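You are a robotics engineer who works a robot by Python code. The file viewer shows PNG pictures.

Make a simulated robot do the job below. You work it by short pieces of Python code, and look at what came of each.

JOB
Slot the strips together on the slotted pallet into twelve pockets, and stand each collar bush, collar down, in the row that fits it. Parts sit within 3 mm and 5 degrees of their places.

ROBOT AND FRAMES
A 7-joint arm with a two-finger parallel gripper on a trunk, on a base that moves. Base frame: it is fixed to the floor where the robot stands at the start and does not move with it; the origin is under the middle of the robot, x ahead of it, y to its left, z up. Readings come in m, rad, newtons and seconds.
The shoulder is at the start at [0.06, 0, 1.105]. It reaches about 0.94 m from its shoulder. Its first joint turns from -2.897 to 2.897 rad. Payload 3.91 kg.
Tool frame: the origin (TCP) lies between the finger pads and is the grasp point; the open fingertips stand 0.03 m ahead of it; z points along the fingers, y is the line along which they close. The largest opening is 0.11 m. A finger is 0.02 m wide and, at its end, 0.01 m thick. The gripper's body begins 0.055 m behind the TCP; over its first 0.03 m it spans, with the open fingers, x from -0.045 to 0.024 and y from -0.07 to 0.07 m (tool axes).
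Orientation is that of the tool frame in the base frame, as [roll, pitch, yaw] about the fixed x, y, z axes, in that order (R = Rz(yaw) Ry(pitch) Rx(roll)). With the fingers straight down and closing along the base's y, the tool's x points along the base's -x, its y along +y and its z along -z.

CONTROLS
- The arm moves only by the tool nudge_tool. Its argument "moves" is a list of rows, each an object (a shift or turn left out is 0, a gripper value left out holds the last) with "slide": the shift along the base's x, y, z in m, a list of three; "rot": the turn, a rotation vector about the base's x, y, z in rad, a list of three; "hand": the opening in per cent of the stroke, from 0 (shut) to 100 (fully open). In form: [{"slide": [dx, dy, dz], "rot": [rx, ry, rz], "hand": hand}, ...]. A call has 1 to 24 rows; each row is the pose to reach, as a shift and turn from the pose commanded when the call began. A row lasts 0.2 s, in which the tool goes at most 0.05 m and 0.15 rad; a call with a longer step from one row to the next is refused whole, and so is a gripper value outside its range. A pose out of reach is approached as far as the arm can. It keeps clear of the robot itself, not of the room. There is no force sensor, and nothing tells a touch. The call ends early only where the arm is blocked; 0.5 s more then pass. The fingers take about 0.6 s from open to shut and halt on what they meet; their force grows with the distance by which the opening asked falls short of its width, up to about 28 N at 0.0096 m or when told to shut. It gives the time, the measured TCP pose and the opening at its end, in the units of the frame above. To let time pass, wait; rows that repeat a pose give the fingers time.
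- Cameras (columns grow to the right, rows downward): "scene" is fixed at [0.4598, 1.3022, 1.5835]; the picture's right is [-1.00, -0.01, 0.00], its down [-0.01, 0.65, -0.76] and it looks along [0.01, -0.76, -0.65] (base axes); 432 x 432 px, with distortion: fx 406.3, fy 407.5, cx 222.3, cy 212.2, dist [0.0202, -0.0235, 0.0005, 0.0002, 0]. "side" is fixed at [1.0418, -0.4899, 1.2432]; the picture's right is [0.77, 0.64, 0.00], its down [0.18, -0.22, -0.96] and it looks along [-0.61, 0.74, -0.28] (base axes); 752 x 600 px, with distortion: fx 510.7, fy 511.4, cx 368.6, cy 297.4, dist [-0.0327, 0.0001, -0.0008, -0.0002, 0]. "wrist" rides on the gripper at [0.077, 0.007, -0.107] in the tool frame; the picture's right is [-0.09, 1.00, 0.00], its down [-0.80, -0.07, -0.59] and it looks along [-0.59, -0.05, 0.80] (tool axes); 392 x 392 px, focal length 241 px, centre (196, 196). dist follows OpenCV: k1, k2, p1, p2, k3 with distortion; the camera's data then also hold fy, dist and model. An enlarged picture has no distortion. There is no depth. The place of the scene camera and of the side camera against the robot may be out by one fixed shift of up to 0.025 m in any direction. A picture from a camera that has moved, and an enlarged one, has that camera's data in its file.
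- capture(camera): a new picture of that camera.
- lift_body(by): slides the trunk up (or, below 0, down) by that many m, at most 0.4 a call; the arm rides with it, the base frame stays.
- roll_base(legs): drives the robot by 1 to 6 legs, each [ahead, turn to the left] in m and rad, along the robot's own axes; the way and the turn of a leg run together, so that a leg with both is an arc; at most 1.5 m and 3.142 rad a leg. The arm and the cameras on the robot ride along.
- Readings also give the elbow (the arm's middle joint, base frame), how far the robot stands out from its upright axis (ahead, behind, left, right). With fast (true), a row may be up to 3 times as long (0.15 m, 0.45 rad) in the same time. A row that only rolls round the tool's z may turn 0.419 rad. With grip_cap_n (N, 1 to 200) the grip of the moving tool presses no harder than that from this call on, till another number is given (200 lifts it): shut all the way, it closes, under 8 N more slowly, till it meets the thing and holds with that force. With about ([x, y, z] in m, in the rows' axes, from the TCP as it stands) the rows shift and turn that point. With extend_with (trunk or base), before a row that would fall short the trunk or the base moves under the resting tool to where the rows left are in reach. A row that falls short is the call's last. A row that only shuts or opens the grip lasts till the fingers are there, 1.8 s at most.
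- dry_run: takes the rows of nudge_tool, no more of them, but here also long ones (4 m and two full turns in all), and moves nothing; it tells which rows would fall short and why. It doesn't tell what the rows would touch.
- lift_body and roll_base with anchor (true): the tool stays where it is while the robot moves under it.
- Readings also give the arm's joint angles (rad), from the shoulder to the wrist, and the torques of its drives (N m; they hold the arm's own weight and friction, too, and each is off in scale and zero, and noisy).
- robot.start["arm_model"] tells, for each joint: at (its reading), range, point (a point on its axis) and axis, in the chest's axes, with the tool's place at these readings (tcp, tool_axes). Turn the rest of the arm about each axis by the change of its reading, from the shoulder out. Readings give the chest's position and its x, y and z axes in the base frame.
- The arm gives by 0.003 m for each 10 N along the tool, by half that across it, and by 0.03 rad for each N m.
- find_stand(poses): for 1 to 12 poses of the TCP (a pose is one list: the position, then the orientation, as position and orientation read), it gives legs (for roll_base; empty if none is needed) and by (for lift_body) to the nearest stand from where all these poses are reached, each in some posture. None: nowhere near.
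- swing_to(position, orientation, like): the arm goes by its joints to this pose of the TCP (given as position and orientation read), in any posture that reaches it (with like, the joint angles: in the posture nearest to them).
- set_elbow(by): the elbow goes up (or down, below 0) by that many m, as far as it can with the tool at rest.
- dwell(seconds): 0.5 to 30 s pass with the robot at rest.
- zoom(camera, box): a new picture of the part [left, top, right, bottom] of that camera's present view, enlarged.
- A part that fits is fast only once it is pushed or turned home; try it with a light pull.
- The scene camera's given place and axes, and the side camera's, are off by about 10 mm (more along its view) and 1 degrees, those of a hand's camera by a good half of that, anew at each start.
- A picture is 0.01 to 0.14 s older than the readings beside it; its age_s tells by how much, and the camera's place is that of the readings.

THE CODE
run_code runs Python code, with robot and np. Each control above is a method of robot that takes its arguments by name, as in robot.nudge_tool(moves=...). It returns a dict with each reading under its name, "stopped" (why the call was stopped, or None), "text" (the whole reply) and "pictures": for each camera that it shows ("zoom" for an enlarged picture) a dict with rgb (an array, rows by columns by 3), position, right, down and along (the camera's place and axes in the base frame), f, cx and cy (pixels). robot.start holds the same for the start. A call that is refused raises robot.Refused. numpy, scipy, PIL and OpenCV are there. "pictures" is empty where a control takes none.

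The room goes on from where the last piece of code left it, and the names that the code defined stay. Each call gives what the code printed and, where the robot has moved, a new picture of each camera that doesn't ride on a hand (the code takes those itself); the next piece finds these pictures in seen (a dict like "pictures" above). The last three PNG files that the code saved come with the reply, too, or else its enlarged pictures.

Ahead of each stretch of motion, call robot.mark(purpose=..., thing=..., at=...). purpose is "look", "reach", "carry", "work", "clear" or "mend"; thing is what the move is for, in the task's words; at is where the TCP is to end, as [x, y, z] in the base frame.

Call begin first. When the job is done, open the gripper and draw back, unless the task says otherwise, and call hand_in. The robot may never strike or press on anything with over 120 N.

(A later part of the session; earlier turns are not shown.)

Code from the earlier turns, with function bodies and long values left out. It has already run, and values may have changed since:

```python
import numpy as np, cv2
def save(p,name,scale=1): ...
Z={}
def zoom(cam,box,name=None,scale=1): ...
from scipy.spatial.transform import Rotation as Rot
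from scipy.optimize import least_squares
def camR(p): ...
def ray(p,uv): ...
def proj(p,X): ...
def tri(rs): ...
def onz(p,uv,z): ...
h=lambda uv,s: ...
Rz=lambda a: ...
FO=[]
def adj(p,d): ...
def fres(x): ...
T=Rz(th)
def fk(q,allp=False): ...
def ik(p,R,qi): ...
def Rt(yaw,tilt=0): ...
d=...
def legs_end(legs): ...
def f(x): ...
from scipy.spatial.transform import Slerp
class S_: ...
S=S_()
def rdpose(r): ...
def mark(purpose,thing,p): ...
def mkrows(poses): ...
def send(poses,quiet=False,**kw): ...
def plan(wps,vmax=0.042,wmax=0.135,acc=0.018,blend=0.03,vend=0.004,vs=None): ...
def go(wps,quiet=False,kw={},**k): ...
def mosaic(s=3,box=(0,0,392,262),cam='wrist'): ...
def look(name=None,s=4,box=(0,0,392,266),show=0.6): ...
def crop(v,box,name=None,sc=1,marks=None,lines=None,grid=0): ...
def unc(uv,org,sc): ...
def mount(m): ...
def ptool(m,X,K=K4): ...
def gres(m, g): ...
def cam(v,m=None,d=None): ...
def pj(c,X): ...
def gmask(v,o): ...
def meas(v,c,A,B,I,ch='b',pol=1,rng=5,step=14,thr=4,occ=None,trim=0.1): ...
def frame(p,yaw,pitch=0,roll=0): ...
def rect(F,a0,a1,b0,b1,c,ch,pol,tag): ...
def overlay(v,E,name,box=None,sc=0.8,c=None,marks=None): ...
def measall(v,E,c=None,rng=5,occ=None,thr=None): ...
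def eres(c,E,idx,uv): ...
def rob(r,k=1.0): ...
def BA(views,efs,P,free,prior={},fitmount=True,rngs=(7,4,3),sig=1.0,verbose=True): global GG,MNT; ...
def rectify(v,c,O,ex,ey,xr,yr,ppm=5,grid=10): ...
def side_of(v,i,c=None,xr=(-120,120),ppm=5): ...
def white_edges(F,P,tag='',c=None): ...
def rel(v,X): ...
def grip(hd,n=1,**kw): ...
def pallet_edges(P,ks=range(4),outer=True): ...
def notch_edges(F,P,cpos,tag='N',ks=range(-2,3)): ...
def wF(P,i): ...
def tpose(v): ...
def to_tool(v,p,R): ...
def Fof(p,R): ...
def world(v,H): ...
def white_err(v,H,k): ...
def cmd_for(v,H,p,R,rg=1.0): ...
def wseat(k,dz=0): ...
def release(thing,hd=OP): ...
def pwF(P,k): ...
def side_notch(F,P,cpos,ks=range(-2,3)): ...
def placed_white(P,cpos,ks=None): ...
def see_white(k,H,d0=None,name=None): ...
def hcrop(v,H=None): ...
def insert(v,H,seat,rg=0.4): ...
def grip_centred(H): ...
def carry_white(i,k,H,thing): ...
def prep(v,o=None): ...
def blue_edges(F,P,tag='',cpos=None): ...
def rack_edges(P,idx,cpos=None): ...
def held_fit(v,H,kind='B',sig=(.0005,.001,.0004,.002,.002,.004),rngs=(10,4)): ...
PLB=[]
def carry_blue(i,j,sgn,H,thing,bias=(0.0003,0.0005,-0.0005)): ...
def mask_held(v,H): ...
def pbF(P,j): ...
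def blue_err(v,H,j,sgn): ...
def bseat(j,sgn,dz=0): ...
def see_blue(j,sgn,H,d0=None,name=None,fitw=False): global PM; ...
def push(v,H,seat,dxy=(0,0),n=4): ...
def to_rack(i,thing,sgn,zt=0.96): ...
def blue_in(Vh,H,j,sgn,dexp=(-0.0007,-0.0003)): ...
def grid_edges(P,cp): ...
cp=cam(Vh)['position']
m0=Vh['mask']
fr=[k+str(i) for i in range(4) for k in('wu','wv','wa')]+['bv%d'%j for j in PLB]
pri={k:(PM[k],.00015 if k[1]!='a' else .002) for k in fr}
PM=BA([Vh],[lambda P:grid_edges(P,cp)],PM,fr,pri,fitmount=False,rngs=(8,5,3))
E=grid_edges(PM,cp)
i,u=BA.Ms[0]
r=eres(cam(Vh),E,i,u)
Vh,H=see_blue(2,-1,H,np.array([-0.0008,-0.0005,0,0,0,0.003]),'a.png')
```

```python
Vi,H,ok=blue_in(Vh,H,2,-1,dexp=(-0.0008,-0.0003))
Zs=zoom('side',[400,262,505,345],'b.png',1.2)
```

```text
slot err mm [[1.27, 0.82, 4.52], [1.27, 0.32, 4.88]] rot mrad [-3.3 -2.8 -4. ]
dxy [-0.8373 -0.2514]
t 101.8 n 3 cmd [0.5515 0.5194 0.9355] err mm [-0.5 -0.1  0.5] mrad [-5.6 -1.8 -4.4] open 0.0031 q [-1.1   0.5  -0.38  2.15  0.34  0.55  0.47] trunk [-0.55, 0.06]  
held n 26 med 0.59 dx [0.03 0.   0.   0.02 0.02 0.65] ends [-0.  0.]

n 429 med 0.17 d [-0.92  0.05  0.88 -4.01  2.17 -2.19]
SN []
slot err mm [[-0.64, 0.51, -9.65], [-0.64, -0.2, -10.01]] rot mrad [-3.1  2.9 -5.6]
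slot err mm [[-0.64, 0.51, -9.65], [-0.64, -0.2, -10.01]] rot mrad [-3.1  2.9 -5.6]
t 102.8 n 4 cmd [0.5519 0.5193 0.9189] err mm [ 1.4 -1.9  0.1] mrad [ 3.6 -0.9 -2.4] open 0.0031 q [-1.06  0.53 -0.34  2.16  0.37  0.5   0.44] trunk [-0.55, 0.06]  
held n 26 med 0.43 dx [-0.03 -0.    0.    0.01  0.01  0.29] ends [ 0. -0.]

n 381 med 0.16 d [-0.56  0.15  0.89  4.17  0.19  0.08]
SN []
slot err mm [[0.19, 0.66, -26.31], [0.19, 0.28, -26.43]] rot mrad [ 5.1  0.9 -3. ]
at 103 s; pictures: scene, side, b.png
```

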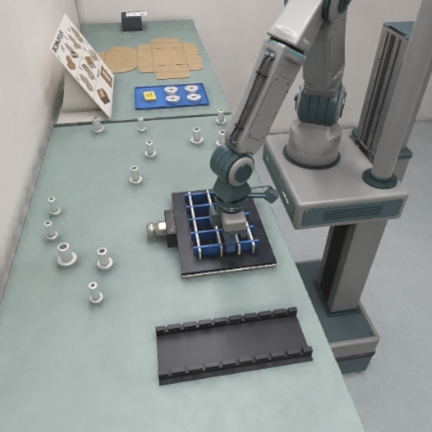

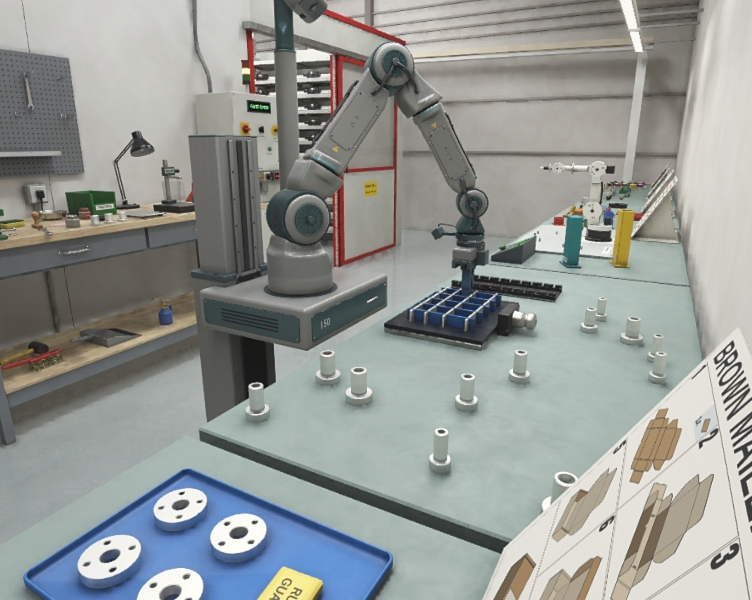

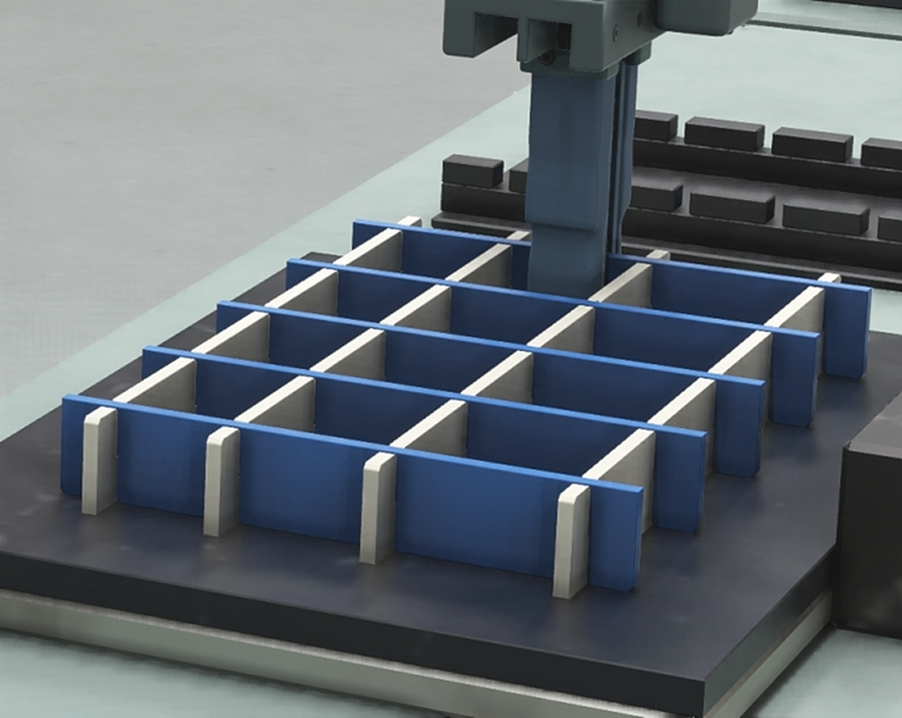

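```python
Fp=frame([PM['pu'],PM['pv'],PM['pz']],PM['pyaw'])
KP={}
for n,(s_,k) in enumerate([(s_,k) for s_ in(-1,1) for k in range(4)]): KP[n]=Fp(PM['s%d'%k],s_*.075)
for n,(a,b) in zip(range(8,12),[(-.11,-.15),(.11,-.15),(-.11,.15),(.11,.15)]): KP[n]=Fp(a,b)
for n,(i,s_) in zip(range(24,32),[(0,-1),(1,-1),(2,-1),(3,-1),(0,1),(1,1),(2,1),(3,1)]): KP[n]=np.array([PM['u%d'%i],.749+s_*(.1125 if i==1 else .077),PM['zw']])
def fres2(x):
    r=list(fres(x));P=fres.P@T
    for n,X in KP.items(): r+=list((P[n]-X)/0.0006)
    r=np.array(r);n0=len(FO)*4+24;r[n0:n0+12]*=0.5
    return r
s=least_squares(fres2,np.zeros(15),x_scale=0.01);r=fres2(s.x);print(s.x,s.cost,np.abs(r).max());FD=fres.D;PB=(fres.P@T)[12:24];print(PB)
def fcam(p,i,half=False):
    q=adj(p,FD[i]);M=camR(q)@T
    return dict(position=q['position']@T,right=M[0],down=M[1],along=M[2],M=M,f=p['f'],cx=p['cx'],cy=p['cy'])
ims=[];BZ=[]
for n,X in enumerate(PB):
    c0=adj(robot.start['pictures']['scene'],FD[0]);q=proj(c0,T@(X-[0,0,.027]))[0]
    p=zoom('scene',[float(q[0]-20),float(q[1]-20),float(q[0]+20),float(q[1]+20)]);BZ.append(p)
    c=fcam(p,0);im=rectify(p,c,X-[0,0,.027],c['M'][0]-(c['M'][0]@(d:=(X-c['position'])/np.linalg.norm(X-c['position'])))*d,np.cross(d,c['M'][0]),(-30,30),(-42,42),3.4)
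    cv2.putText(im,str(n),(170,280),0,0.7,(0,0,0),2);ims.append(im)
save(np.vstack([np.hstack(ims[:6]),np.hstack(ims[6:])]),'a.png')
```

```text
[ 0.0015 -0.0104 -0.009  -0.0112  0.0082 -0.0026 -0.0004  0.0098  0.0077  0.0031  0.0017  0.0069  0.0027 -0.0014 -0.0029] 26.365266222777482 1.9646552877866654
[[ 0.4571 -0.149   0.912 ]
 [ 0.4796  0.0069  0.9119]
 [ 0.5613 -0.0265  0.9119]
 [ 0.743  -0.1338  0.912 ]
 [ 0.7194  0.035   0.912 ]
 [ 0.7677  0.1732  0.9119]
 [ 0.8945 -0.1576  0.9121]
 [ 0.9811  0.2851  0.9121]
 [ 0.976   0.3813  0.9119]
 [ 0.93    0.4706  0.9119]
 [ 0.8425  0.4988  0.9116]
 [ 0.8561  0.5972  0.9117]]
at 103 s; pictures: a.png
```

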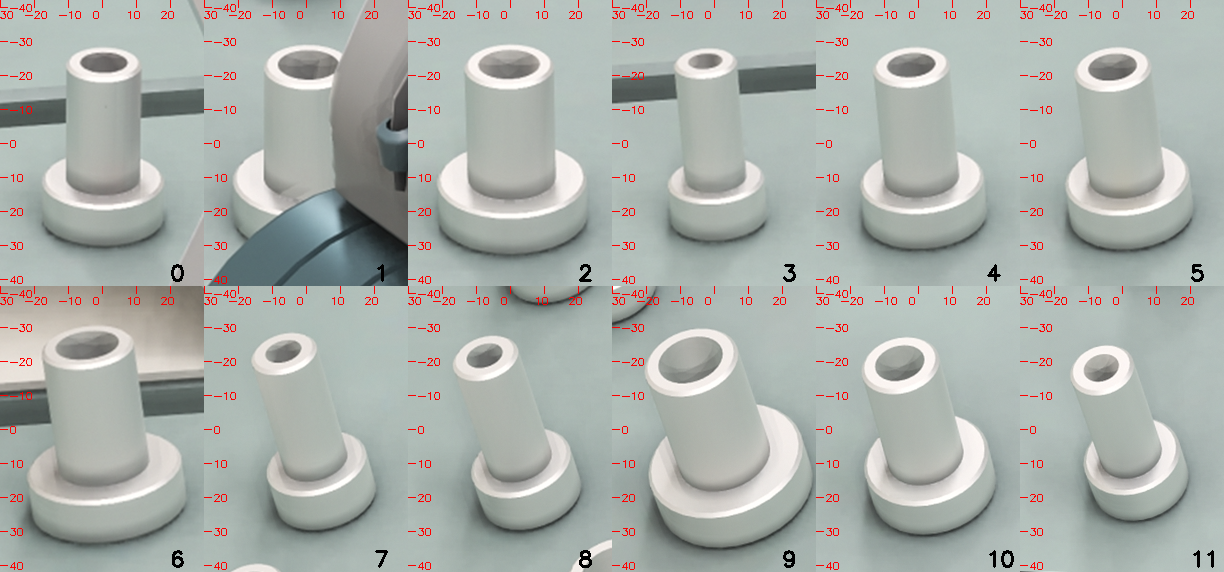

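```python
PLB.append(2);PM['bv2']=0.0003
SZ='MLLSMMLSSLMS'
BD={'S':dict(rc=.014,rs=.009),'M':dict(rc=.018,rs=.011),'L':dict(rc=.022,rs=.013)}
ZB=0.912;SH=np.array([0.2573,0.2324])
def bopen(n,extra=0.020): return (2*BD[SZ[n]]['rs']+extra)/0.11*100
def via(a,b,z,rmin=0.31):
    a,b=np.array(a[:2]),np.array(b[:2]);t=np.clip((SH-a)@(b-a)/((b-a)@(b-a)),0,1);q=a+t*(b-a);d=np.linalg.norm(q-SH)
    if d<rmin-0.01 and 0.15<t<0.85: return t,np.r_[SH+(q-SH)*(rmin+.005)/d,z]
    return None,None
def to_bush(n,thing,tilt=0.,z0=0.975,z1=0.968,corr=(0,0)):
    R=Rt(0,tilt);tgt=np.array([PB[n][0]+corr[0],PB[n][1]+corr[1],ZB+0.009]);hd=bopen(n);p=S.p.copy()
    mark('reach',thing,tgt)
    W=[([p[0],p[1],z0],S.R,S.hand)];vs=[0.025]
    t,q=via(p,tgt,z0)
    if t is not None: W.append((q,Slerp([0,1],Rot.from_matrix([S.R,R]))(t).as_matrix(),S.hand));vs.append(None)
    W+=[([tgt[0],tgt[1],z1],R,hd),(tgt,R,hd)];vs+=[None,0.02]
    go(W,vs=vs,blend=0.02)
    v=look();prep(v);v['d']=np.zeros(6);return v
release('fifth blue strip')
Vg=to_bush(9,'large collar bush',z0=0.965)
save(Vg,'a.png',0.8)
Zs=zoom('side',[400,262,505,345],'b.png',1.2)
```

```text
t 107.4 n 15 cmd [0.93   0.4706 0.921 ] err mm [ 1.1 -0.8  0.5] mrad [-1.6  1.   1. ] open 0.0452 q [-0.45  1.24 -0.34  0.67  0.34  1.27  0.23] trunk [-0.55, 0.06]
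at 107 s; pictures: scene, side, a.png, b.png
```

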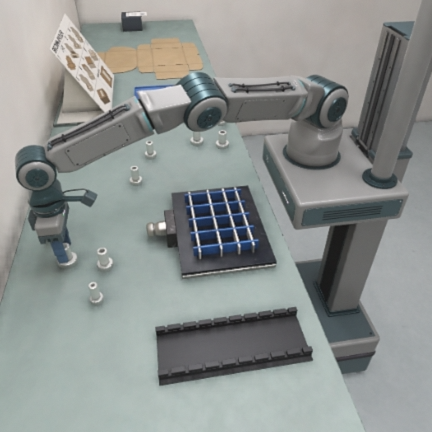

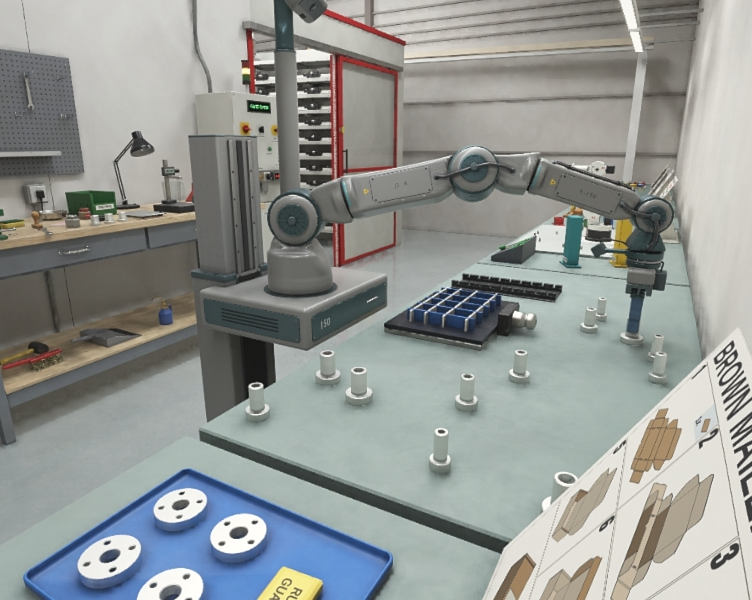

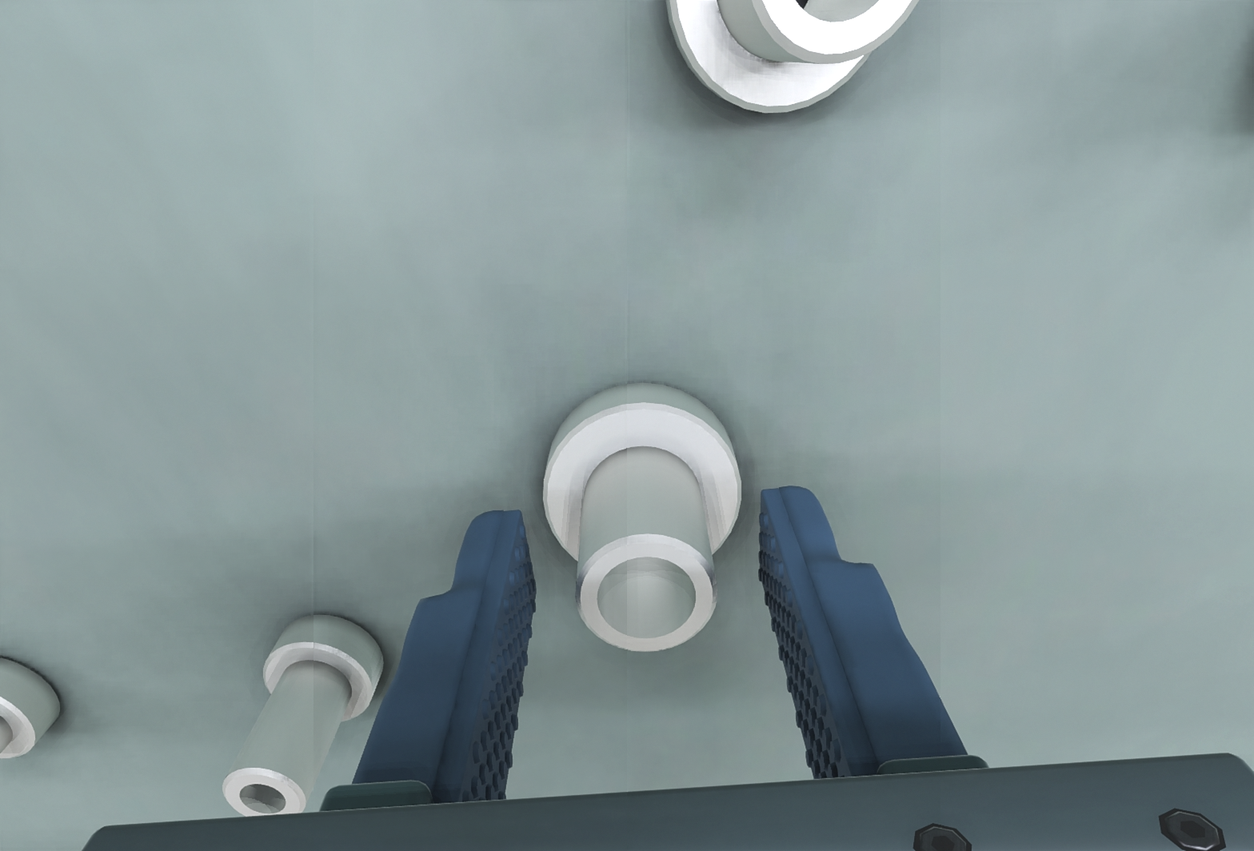

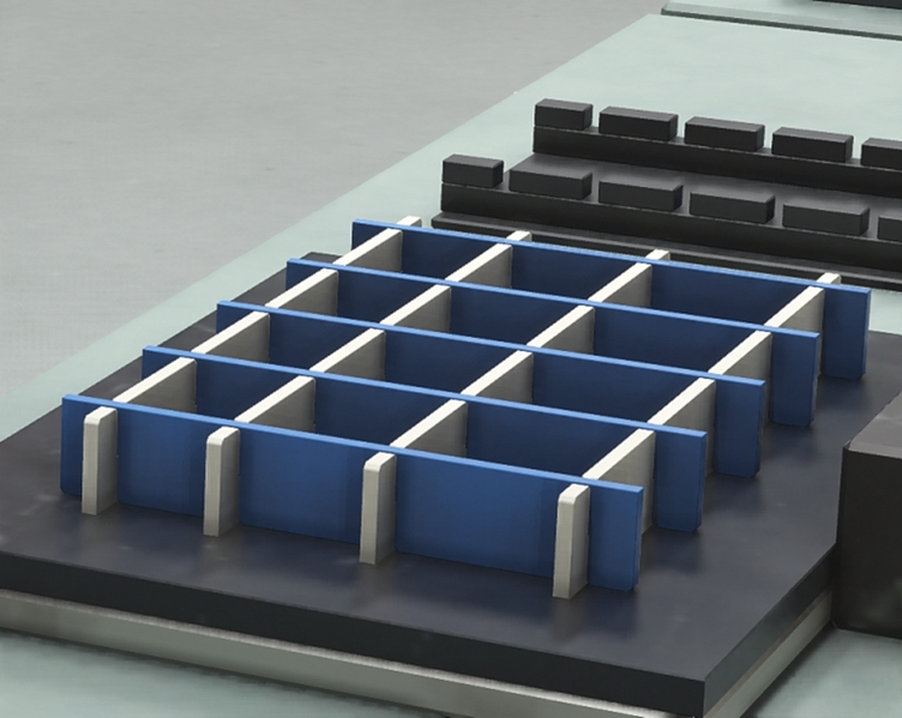

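```python
BG=dict(H=.055,hc=.012,c=.001,wall=.004)
def arc(F,r,z,a0,a1,ch,pol,tag,n=None):
    n=n or max(2,int(abs(a1-a0)/12));an=np.radians(np.linspace(a0,a1,n+1));k=1/(1-(an[1]-an[0])**2/8)
    P=[F(-r*k*np.cos(a),r*k*np.sin(a),z) for a in an]   # angle 0 faces the camera (-u)
    return [(P[i],P[i+1],F(0,0,z),ch,pol,tag) for i in range(n)]
def bush_edges(F,D,G,held=False):
    E=arc(F,D['rs']-G['wall'],0,-180,180,'r',-1,'bore')
    E+=arc(F,D['rs'],-G['c'],130,230,'r',1,'top')
    E+=arc(F,D['rs'],-G['H']+G['hc'],-60,60,'r',-1,'foot')
    if held: E+=arc(F,D['rc'],-G['H']+G['c'],-60,60,'r',1,'bot')
    else: E+=arc(F,D['rc'],-G['H']+G['hc']-G['c'],-50,50,'r',1,'rim')
    E+=arc(F,D['rc'],-G['H']+G['hc']-G['c'],80,105,'r',1,'side')+arc(F,D['rc'],-G['H']+G['hc']-G['c'],-105,-80,'r',1,'side')
    return E
def bush_fit(v,p,R,D,G,held=False,fitG=(),fitD=(),sig=(.003,.003,.0007,.002,.002),rngs=(14,7,3),name=None,quiet=False):
    c=cam(v);x=np.zeros(5+len(fitG)+len(fitD));sg=np.r_[sig,[.001]*(len(fitG)+len(fitD))]
    def mod(x):
        G2=dict(G);D2=dict(D)
        for i,k in enumerate(fitG):G2[k]+=x[5+i]
        for i,k in enumerate(fitD):D2[k]+=x[5+len(fitG)+i]
        return p+x[:3],Rot.from_rotvec([x[3],x[4],0]).as_matrix()@R,D2,G2
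    def ef(x):
        a,b,D2,G2=mod(x);return bush_edges(Fof(a,b),D2,G2,held)
    for rng in rngs:
        E=ef(x);i,u=measall(v,E,c,rng,thr=3)
        x=least_squares(lambda x:np.r_[rob(eres(c,ef(x),i,u),max(.7,rng/4)),x/sg],x,x_scale=1e-3).x
    E=ef(x);r=eres(c,E,i,u);tg=np.array([E[j][5] for j in i])
    if not quiet: print('bush dx',np.round(x*1e3,2),{str(t):(int((tg==t).sum()),round(float(np.median(r[tg==t])),1),round(float(np.median(abs(r[tg==t]))),1)) for t in sorted(set(tg))})
    bush_fit.im=overlay(v,E,name,(620,430,1000,860),1.6,marks=u)
    return mod(x)
p,R,D,G=bush_fit(Vg,PB[9],np.eye(3),BD['L'],BG,fitG=('H','hc','wall','c'),fitD=('rs','rc'),name='a.png');print(p,D,G)
```

```text
bush dx [ 0.02  0.05 -0.43 -0.22 -0.31 -2.47  2.47 -0.08 -0.07 -0.18 -0.2 ] {'bore': (30, 0.0, 0.0), 'foot': (10, -0.1, 0.1), 'rim': (13, 0.1, 0.1), 'side': (4, -0.4, 0.4), 'top': (8, 0.1, 0.1)}
[0.93   0.4706 0.9115] {'rc': np.float64(0.02180228537112493), 'rs': np.float64(0.012821826197407018)} {'H': np.float64(0.05252572939799074), 'hc': np.float64(0.014474270602009263), 'c': np.float64(0.0009307786893146491), 'wall': np.float64(0.003924619720606582)}
at 107 s; pictures: a.png
```

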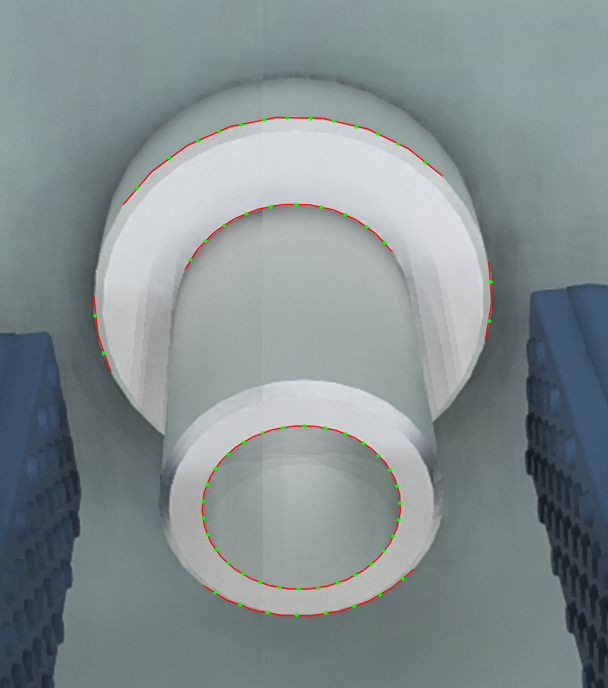

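```python
BG=dict(H=.050,hc=.012,c=.001,wall=.00395)
BD={k:dict(rc=d['rc']*.994,rs=d['rs']*.992) for k,d in {'S':dict(rc=.014,rs=.009),'M':dict(rc=.018,rs=.011),'L':dict(rc=.022,rs=.013)}.items()}
def bush_in_hand(v,n,name=None,p0=None):
    p,R,_,_=bush_fit(v,np.r_[PB[n][:2],ZB] if p0 is None else p0,np.eye(3),BD[SZ[n]],BG,sig=(.004,.004,.0007,.001,.001),rngs=(24,12,6,3),name=name)
    H=to_tool(v,p,R);print('bush',n,SZ[n],'at',p,'H',np.round(H[0]*1e3,2));return p,H
def pocket(sz,col,dz=0):
    k='SML'.index(sz);Fp=frame([PM['pu'],PM['pv'],PM['pz']],PM['pyaw']);j=col-2;b=(j+.5)*PM['pitch']
    uu=np.mean([PM['s%d'%q]+PM['wu%d'%q]-PM['wa%d'%q]*b for q in(k,k+1)])
    return Fp(uu,b+(PM['bv%d'%j]+PM['bv%d'%(j+1)])/2,BG['H']+dz)
PLACED=[]
def carry_bush(n,col,H,thing,zc=None,bias=(0.0008,0.0003,-0.0005),shift=(0,0),extra=None):
    sh=np.r_[shift,0]
    send([(S.p+sh,S.R,0)]*(2 if np.any(sh) else 1),quiet=True);print('opening',S.r['opening'])
    g=S.p.copy();H=(H[0]-S.R.T@sh,H[1]);H=(np.array([H[0][0],0.,H[0][2]]),H[1])
    hov=pocket(SZ[n],col,0.031)-S.R@H[0]+bias;zc=zc or hov[2]+0.02
    mark('carry',thing,hov-[0,0,0.031])
    W=[([g[0],g[1],zc],S.R,0)];vs=[0.022]
    t,q=via(g,hov,zc,0.30)
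    if extra is not None: q=np.r_[extra,zc];t=.5
    if t is not None: W.append((q,S.R,0));vs.append(None)
    W+=[([hov[0],hov[1],zc],S.R,0),(hov,S.R,0)];vs+=[None,0.018]
    go(W,vs=vs,blend=0.018,acc=0.015)
    return H
def cyl_mask(v,m,c,p,R,D,pad=.001):
    an=np.linspace(0,2*np.pi,24,endpoint=False)
    for r,z0,z1 in [(D['rs'],0,-BG['H']),(D['rc'],BG['hc']-BG['H'],-BG['H'])]:
        X=np.array([p+R@[(r+pad)*np.cos(a),(r+pad)*np.sin(a),z] for a in an for z in(z0,z1)])
        cv2.fillConvexPoly(m,cv2.convexHull(np.round(pj(c,X)).astype(np.int32)),1)
def grid_top(P):
    E=[]
    for k in range(4):E+=white_edges(pwF(P,k),P,'pw')
    for j in PLB: E+=blue_edges(pbF(P,j),P,'pb')
    return E
def see_bush(n,col,H,d0=None,name=None,fitw=False):
    global PM
    v=look();prep(v);v['d']=np.array([-0.0008,-0.0003,0.0005,0,0,0.003]) if d0 is None else d0.copy();v['sig']=np.array([.0015]*3+[.003]*3)
    m0=v['mask'].copy();c=cam(v);p,R=world(v,H);cyl_mask(v,v['mask'],c,p,R,BD[SZ[n]],.002)
    for q,s in PLACED:
        m=np.zeros_like(m0);D=dict(BD[s]);D['rc']=D['rs'];cyl_mask(v,v['mask'],c,q,np.eye(3),D,.002)
    BA([v],[grid_top],PM,[],fitmount=False,rngs=(12,6,3))
    if fitw:
        fr=[k+str(i) for i in range(4) for k in('wu','wa')]+['bv%d'%j for j in PLB];pri={k:(PM[k],.0002 if k[1]!='a' else .002) for k in fr}
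        PM=BA([v],[grid_top],PM,fr,pri,fitmount=False,rngs=(4,3))
    v['mask']=m0;p,R=world(v,H)
    p,R,_,_=bush_fit(v,p,R,BD[SZ[n]],BG,held=True,sig=(.001,.001,.0003,.005,.005),rngs=(8,4,3))
    H=to_tool(v,p,R);e=p+R@[0,0,-BG['H']]-pocket(SZ[n],col,-BG['H'])
    print('foot err mm',np.round(e*1e3,2),'lean mrad',np.round(R[:2,2]*1e3,1))
    if name: overlay(v,grid_top(PM)+bush_edges(Fof(p,R),BD[SZ[n]],BG,True),name,(400,200,1250,1000),1)
    return v,H,e
pb,H=bush_in_hand(Vg,9)
H=carry_bush(9,3,H,'large collar bush')
Vh,H,e=see_bush(9,3,H,name='a.png',fitw=True)
Zs=zoom('side',[425,255,515,335],'b.png',1)
```

```text
bush dx [ 0.23  0.04 -0.85 -0.07  0.1 ] {'bore': (30, 0.2, 0.2), 'foot': (10, -0.1, 0.1), 'rim': (13, 0.0, 0.1), 'side': (4, -0.3, 0.3), 'top': (8, 0.0, 0.1)}
bush 9 L at [0.9302 0.4706 0.9111] H [-0.23  0.04  9.85]
opening 0.0251
t 111.5 n 14 cmd [0.599  0.4947 0.9714] err mm [0.7 0.4 0.8] mrad [-2.6  3.   1. ] open 0.0251 q [-1.    0.46 -0.41  2.07  0.29  0.67  0.39] trunk [-0.55, 0.06]  

n 515 med 0.21 d [-0.3   0.43 -0.74 -1.25  4.42  4.16]
wu0=0.21(0.20) wa0=-1.88(2.00) wu1=0.10(0.13) wa1=0.81(0.63) wu2=0.04(0.12) wa2=0.81(0.78) wu3=-0.24(0.14) wa3=0.62(1.21) bv-2=-0.10(0.17) bv-1=-0.08(0.13) bv0=-0.01(0.11) bv1=0.16(0.11) bv2=0.34(0.15)
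n 513 med 0.12 d [-0.7   0.39 -0.28  1.01  2.1   6.2 ]
bush dx [ 0.27  0.   -0.16 -0.53  2.62] {'bore': (30, 0.1, 0.1), 'bot': (6, -2.5, 2.5), 'foot': (10, 0.2, 0.2), 'top': (8, 0.2, 0.3)}
foot err mm [ 0.1   0.73 30.06] lean mrad [ 4.8 -0.4]
at 112 s; pictures: scene, side, a.png, b.png
```

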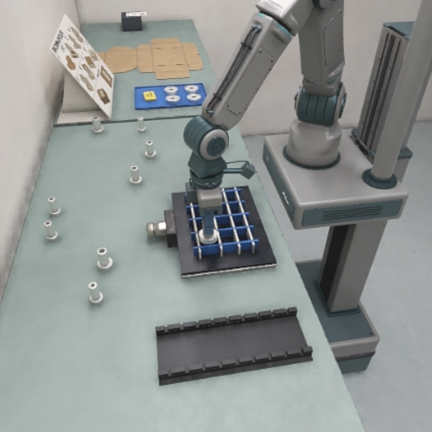

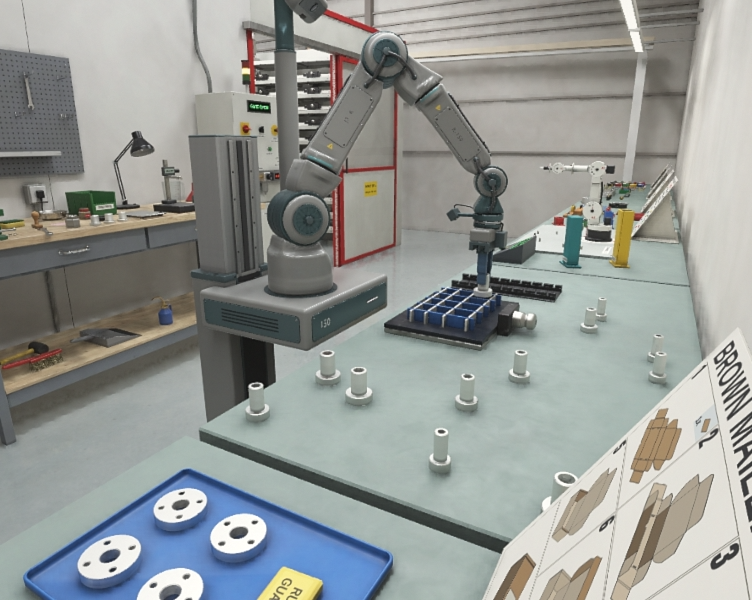

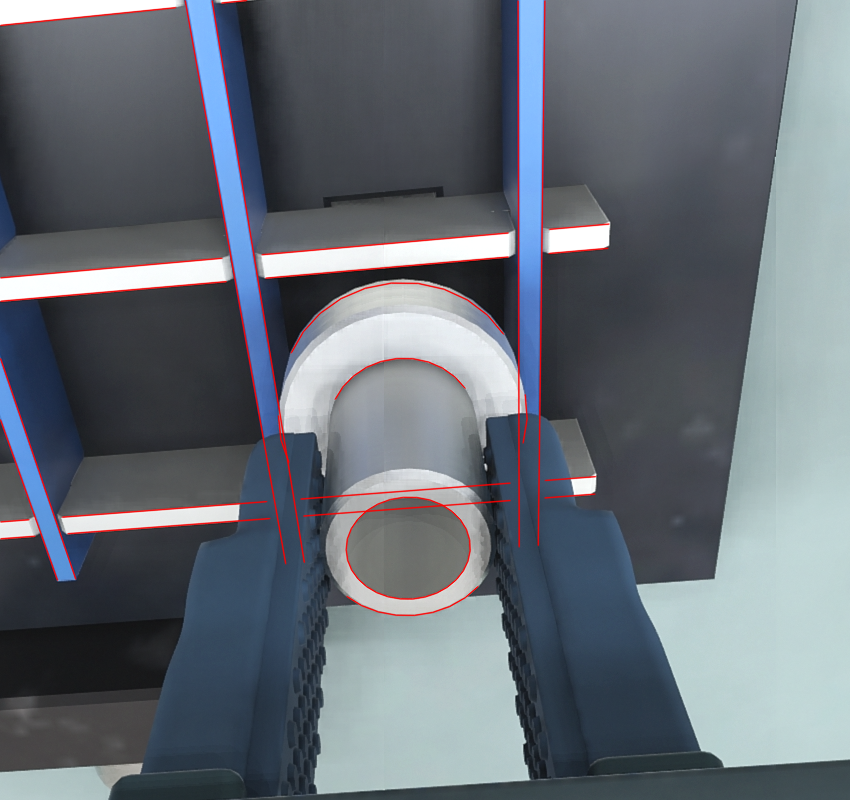

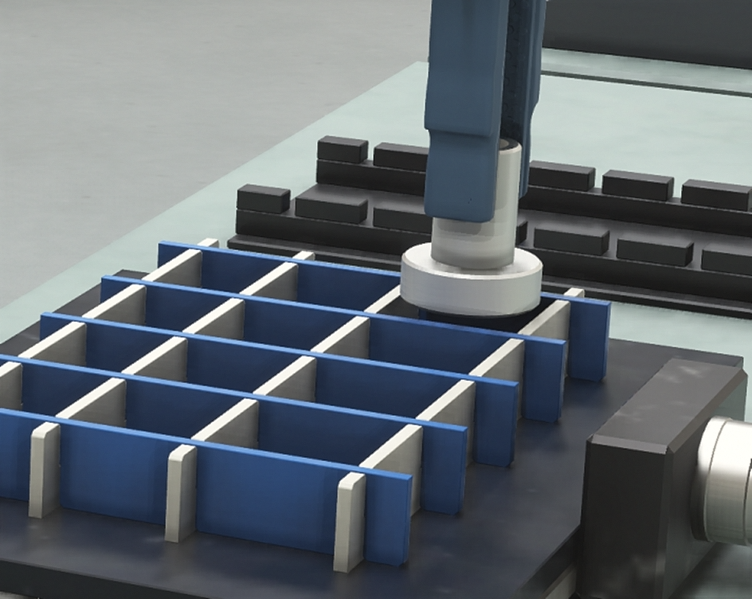

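```python
def bush_edges(F,D,G,held=False):
    E=arc(F,D['rs']-G['wall'],0,-180,180,'r',-1,'bore')
    E+=arc(F,D['rs'],-G['c'],130,230,'r',1,'top')
    E+=arc(F,D['rs'],-G['H']+G['hc'],-60,60,'r',-1,'foot')
    if held: E+=arc(F,D['rc'],-G['H'],-48,48,'r',1,'bot')
    else: E+=arc(F,D['rc'],-G['H']+G['hc']-G['c'],-50,50,'r',1,'rim')+arc(F,D['rc'],-G['H']+G['hc']-G['c'],80,105,'r',1,'side')+arc(F,D['rc'],-G['H']+G['hc']-G['c'],-105,-80,'r',1,'side')
    return E
p,R=world(Vh,H);p,R,_,_=bush_fit(Vh,p,R,BD['L'],BG,held=True,sig=(.001,.001,.0005,.005,.005),rngs=(6,4,3));H=to_tool(Vh,p,R)
e=p+R@[0,0,-BG['H']]-pocket('L',3,-BG['H']);print(e*1e3,R[:2,2])
send([(S.p+[-e[0]*.8,-e[1]*.8,0.0278-e[2]],S.R,0)])
Vm,H,e=see_bush(9,3,H,Vh['d'])
```

```text
bush dx [ 0.03 -0.   -0.03 -0.02  2.81] {'bore': (30, 0.0, 0.0), 'bot': (8, -1.1, 1.1), 'foot': (10, 0.5, 0.5), 'top': (8, 0.1, 0.2)}
[-0.0138  0.726  30.0255] [ 0.0076 -0.0004]
t 112.0 n 1 cmd [0.599  0.4942 0.9692] err mm [ 0.2 -0.7 -0.2] mrad [-1.6  1.   1. ] open 0.0251 q [-1.    0.46 -0.41  2.08  0.29  0.66  0.39] trunk [-0.55, 0.06]  

n 513 med 0.13 d [-0.8   0.14  0.47  1.76  1.03  6.21]
bush dx [-0.02  0.    0.03  0.07  1.48] {'bore': (30, 0.0, 0.1), 'bot': (8, -0.7, 0.7), 'foot': (10, 0.8, 0.8), 'top': (8, 0.0, 0.2)}
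foot err mm [-0.12 -0.05 28.58] lean mrad [ 8.  -1.2]
at 112 s; pictures: scene, side, 686_zoom.png, 687_zoom.png, 688_zoom.png
```

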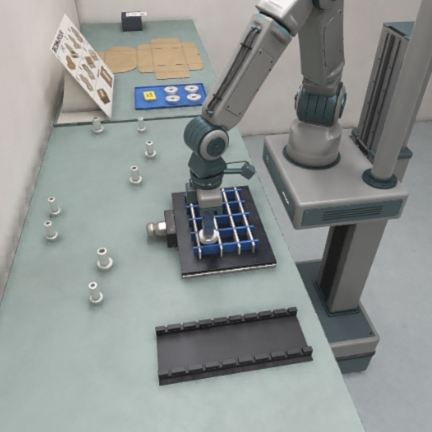

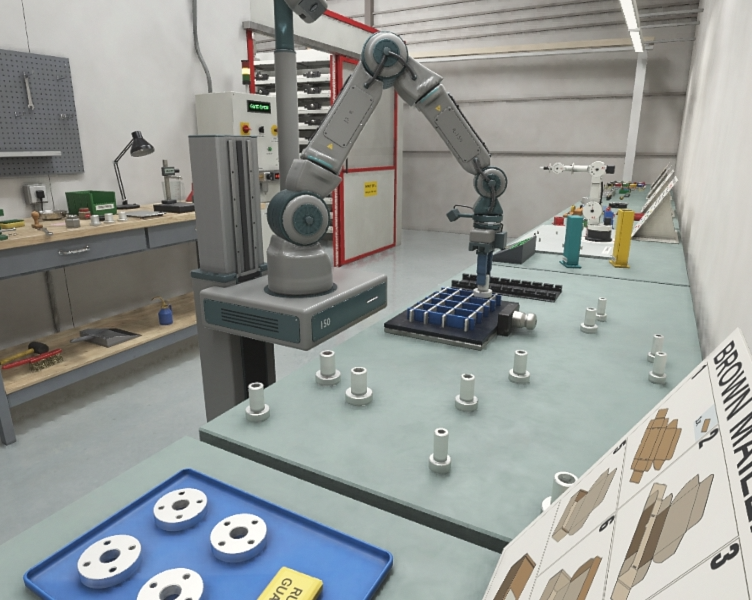

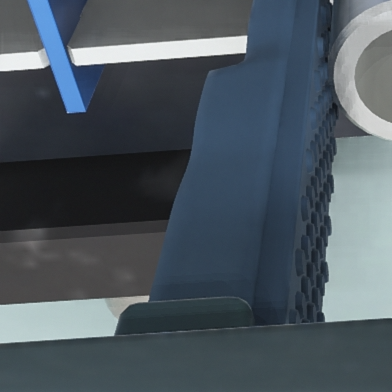

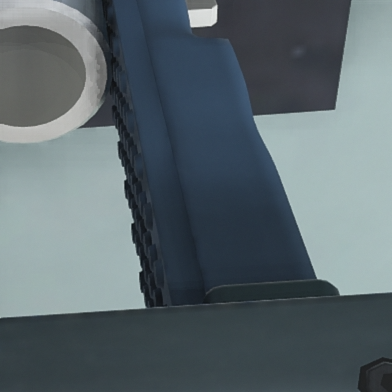

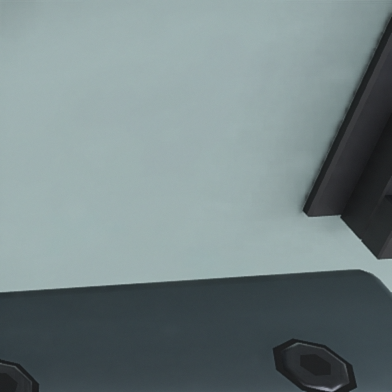

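```python
def lower(e,gain=0.6,over=0.0003):
    xy=S.p[:2]-gain*e[:2];z0=S.p[2];D=e[2]+over
    send([(np.r_[xy,z0-d],S.R,0) for d in (0.002,0.006,0.013,0.020,D-0.003,D)])
lower(e)
Vi,H,e=see_bush(9,3,H,Vm['d'],name='a.png')
print(S.r['joint torques'],S.log[-2][2]['joint torques'])
Zs=zoom('side',[425,255,515,335],'b.png',1)
```

```text
t 113.6 n 6 cmd [0.5991 0.4942 0.9403] err mm [0.1 0.  2.7] mrad [-1.6  1.   1. ] open 0.0251 q [-0.97  0.52 -0.38  2.09  0.33  0.6   0.36] trunk [-0.55, 0.06]  

n 462 med 0.18 d [-0.7   0.11  2.96  2.04  0.12  5.96]
bush dx [ 0.06  0.01 -0.03 -0.95 -3.3 ] {'bore': (30, 0.1, 0.1), 'bot': (2, -0.2, 0.7), 'foot': (10, 0.1, 0.1), 'top': (8, -0.3, 0.3)}
foot err mm [ 0.33 -0.08  2.16] lean mrad [ 3.8 -0.5]
[-0.36, -12.54, -1.42, -5.08, 0.03, -0.09, 0.11] [0.12, -14.87, -1.81, -6.37, 0.02, 0.0, -0.01]
at 114 s; pictures: scene, side, a.png, b.png
```

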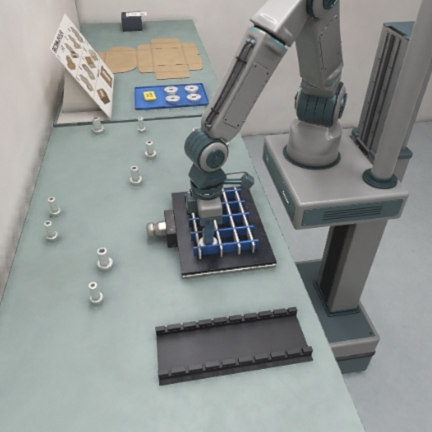

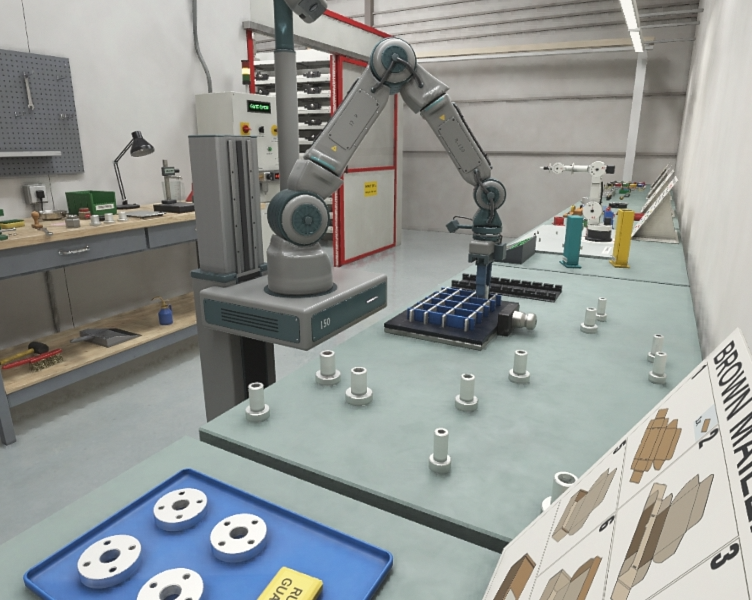

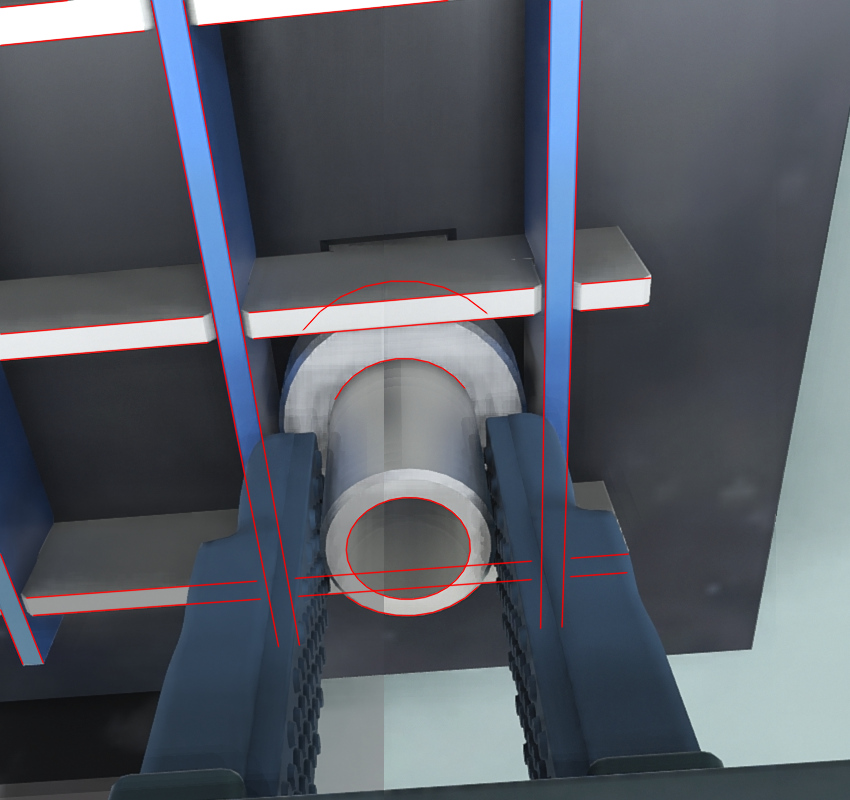

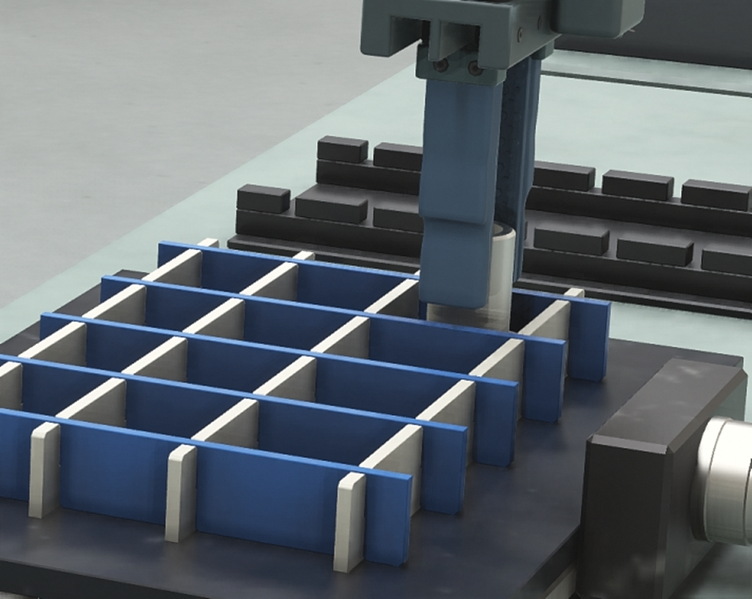

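```python
BG=dict(H=.052,hc=.014,c=.001,wall=.00395)
def bush_edges(F,D,G,held=False):
    E=arc(F,D['rs']-G['wall'],0,-180,180,'r',-1,'bore')
    E+=arc(F,D['rs'],-G['c'],130,230,'r',1,'top')
    E+=arc(F,D['rs'],-G['H']+G['hc'],-60,60,'r',-1,'foot')
    if held: E+=arc(F,D['rc'],-G['H']+G['c'],-48,48,'r',1,'bot')
    else: E+=arc(F,D['rc'],-G['H']+G['hc']-G['c'],-50,50,'r',1,'rim')+arc(F,D['rc'],-G['H']+G['hc']-G['c'],80,105,'r',1,'side')+arc(F,D['rc'],-G['H']+G['hc']-G['c'],-105,-80,'r',1,'side')
    return E
p,R=world(Vm,H);p,R,_,_=bush_fit(Vm,p,R,BD['L'],BG,held=True,sig=(.001,.001,.0005,.005,.005),rngs=(6,4,3));print(R[:2,2])
cs=fcam(Z['b1'],0)
A=onz(cs,h((165,270),2),0.860);print('board foot',A)
o,d=ray(cs,h((0,72),2));print('edge pt',o+d*(A[1]-o[1])/d[1])
print('top',tri([ray(fcam(robot.start['pictures']['scene'],0),(51,48)),ray(fcam(robot.start['pictures']['side'],1),(741,328))]))
for n,tl in [(6,.26),(7,.175),(8,.175),(11,0)]:
    R=Rt(0,tl);print(n,robot.dry_run(moves=mkrows([(np.r_[S.p[:2],1.0],S.R,40),(np.r_[PB[n][:2],1.02],R,40),(np.r_[PB[n][:2],.922],R,40)]))['text'])
for col,tl in [(0,0),(0,-.1),(1,0),(2,.175)]:
    R=Rt(0,tl);q=pocket('S',col);print(col,tl,robot.dry_run(moves=mkrows([(np.r_[S.p[:2],1.0],S.R,40),(q+[0,0,.06],R,40),(q+[0,0,.011],R,40)]))['text'])
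Zs=zoom('scene',[30,10,170,150],'b.png',2)
```

```text
bush dx [ 0.04 -0.01 -0.13  0.48 -0.32] {'bore': (30, 0.0, 0.0), 'bot': (8, -0.0, 0.0), 'foot': (10, 0.0, 0.1), 'top': (8, 0.1, 0.2)}
[ 0.0044 -0.0007]
board foot [ 0.856  -0.2402  0.86  ]
edge pt [ 0.9352 -0.2402  1.0052]
top (array([ 1.0008, -0.242 ,  1.1274]), [np.float64(0.0006835091249177933), np.float64(0.0006835091249177618)])
6 every row is in reach
7 every row is in reach
8 every row is in reach
11 every row is in reach
0 0 every row is in reach
0 -0.1 every row is in reach
1 0 every row is in reach
2 0.175 every row is in reach
at 114 s; pictures: scene, side, b.png
```

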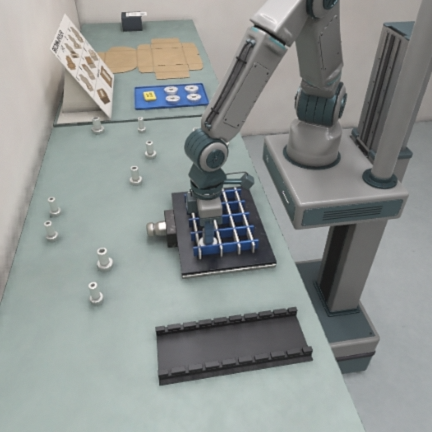

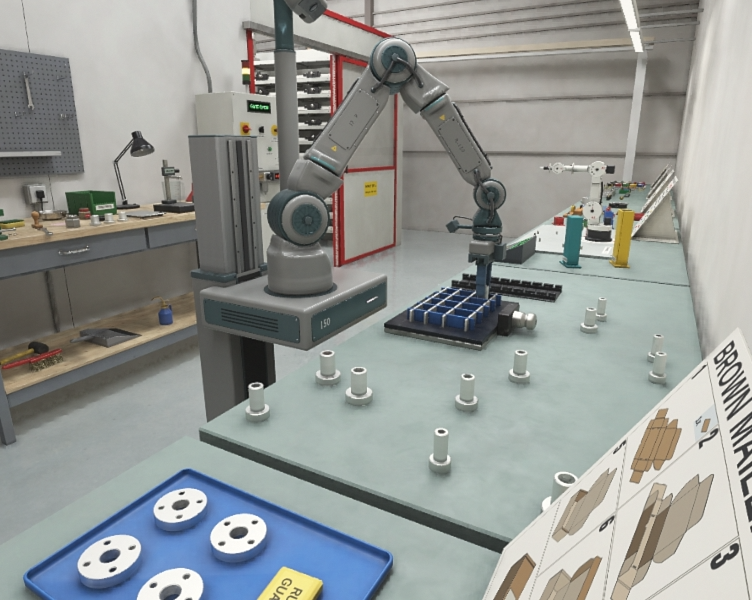

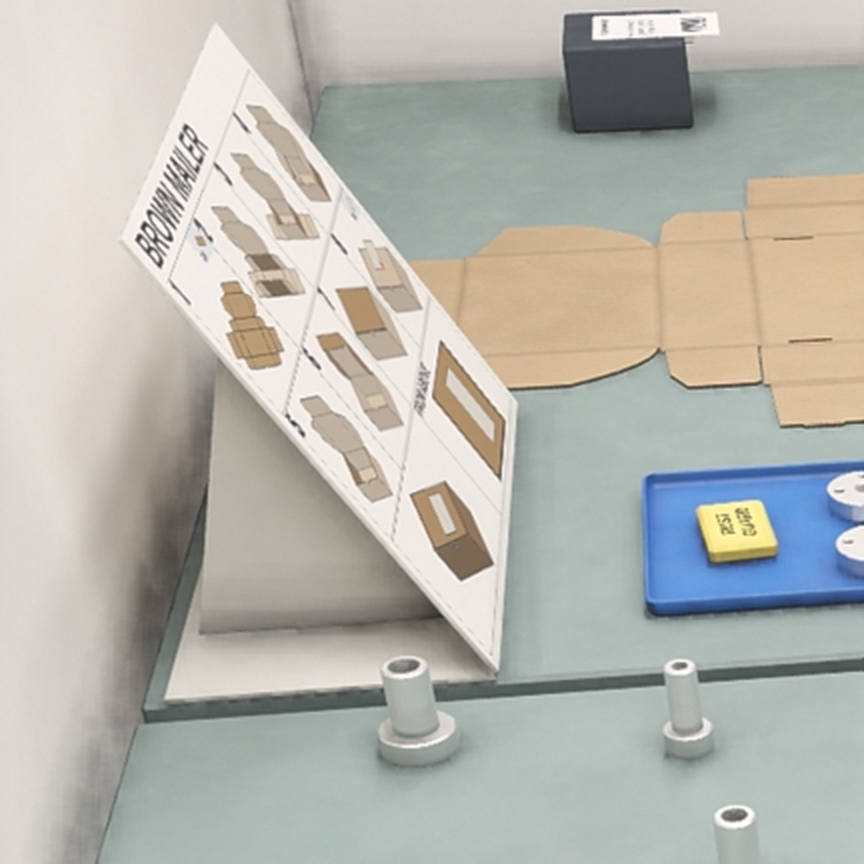

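```python
ZB=0.9113
def to_bush(n,thing,tilt=0.,z0=0.978,z1=0.968,corr=(0,0)):
    R=Rt(0,tilt);tgt=np.array([PB[n][0]+corr[0]-0.021*np.sin(tilt),PB[n][1]+corr[1],ZB+0.011]);hd=bopen(n);p=S.p.copy()
    mark('reach',thing,tgt)
    W=[([p[0],p[1],z0],S.R,S.hand)];vs=[0.025]
    t,q=via(p,tgt,z0)
    if t is not None: W.append((q,Slerp([0,1],Rot.from_matrix([S.R,R]))(t).as_matrix(),S.hand));vs.append(None)
    W+=[([tgt[0],tgt[1],z1],R,hd),(tgt,R,hd)];vs+=[None,0.02]
    go(W,vs=vs,blend=0.018)
    v=look();prep(v);v['d']=np.zeros(6);return v
def let_go(n,col,thing):
    PLACED.append((pocket(SZ[n],col),SZ[n]));release(thing,bopen(n,0.008))
let_go(9,3,'large collar bush')
Vg=to_bush(6,'large collar bush',0.26)
pb,H=bush_in_hand(Vg,6,'a.png')
Zs=zoom('side',[425,255,515,335],'b.png',1)
```

```text
t 119.3 n 23 cmd [ 0.8891 -0.1576  0.9223] err mm [ 0.1 -0.2 -1.3] mrad [-1.5  1.  -3.4] open 0.0454 q [ 0.48  1.16 -0.27  0.84  0.47  0.98 -0.8 ] trunk [-0.55, 0.06]  
bush dx [ 1.52  0.29  0.57 -0.13  0.31] {'bore': (30, 0.3, 0.3), 'foot': (10, -0.2, 0.2), 'rim': (14, 0.0, 0.2), 'side': (4, -0.0, 0.1), 'top': (8, -0.7, 0.7)}
bush 6 L at [ 0.896  -0.1573  0.9119] H [-4.01  0.29 11.86]
at 119 s; pictures: scene, side, a.png, b.png
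```

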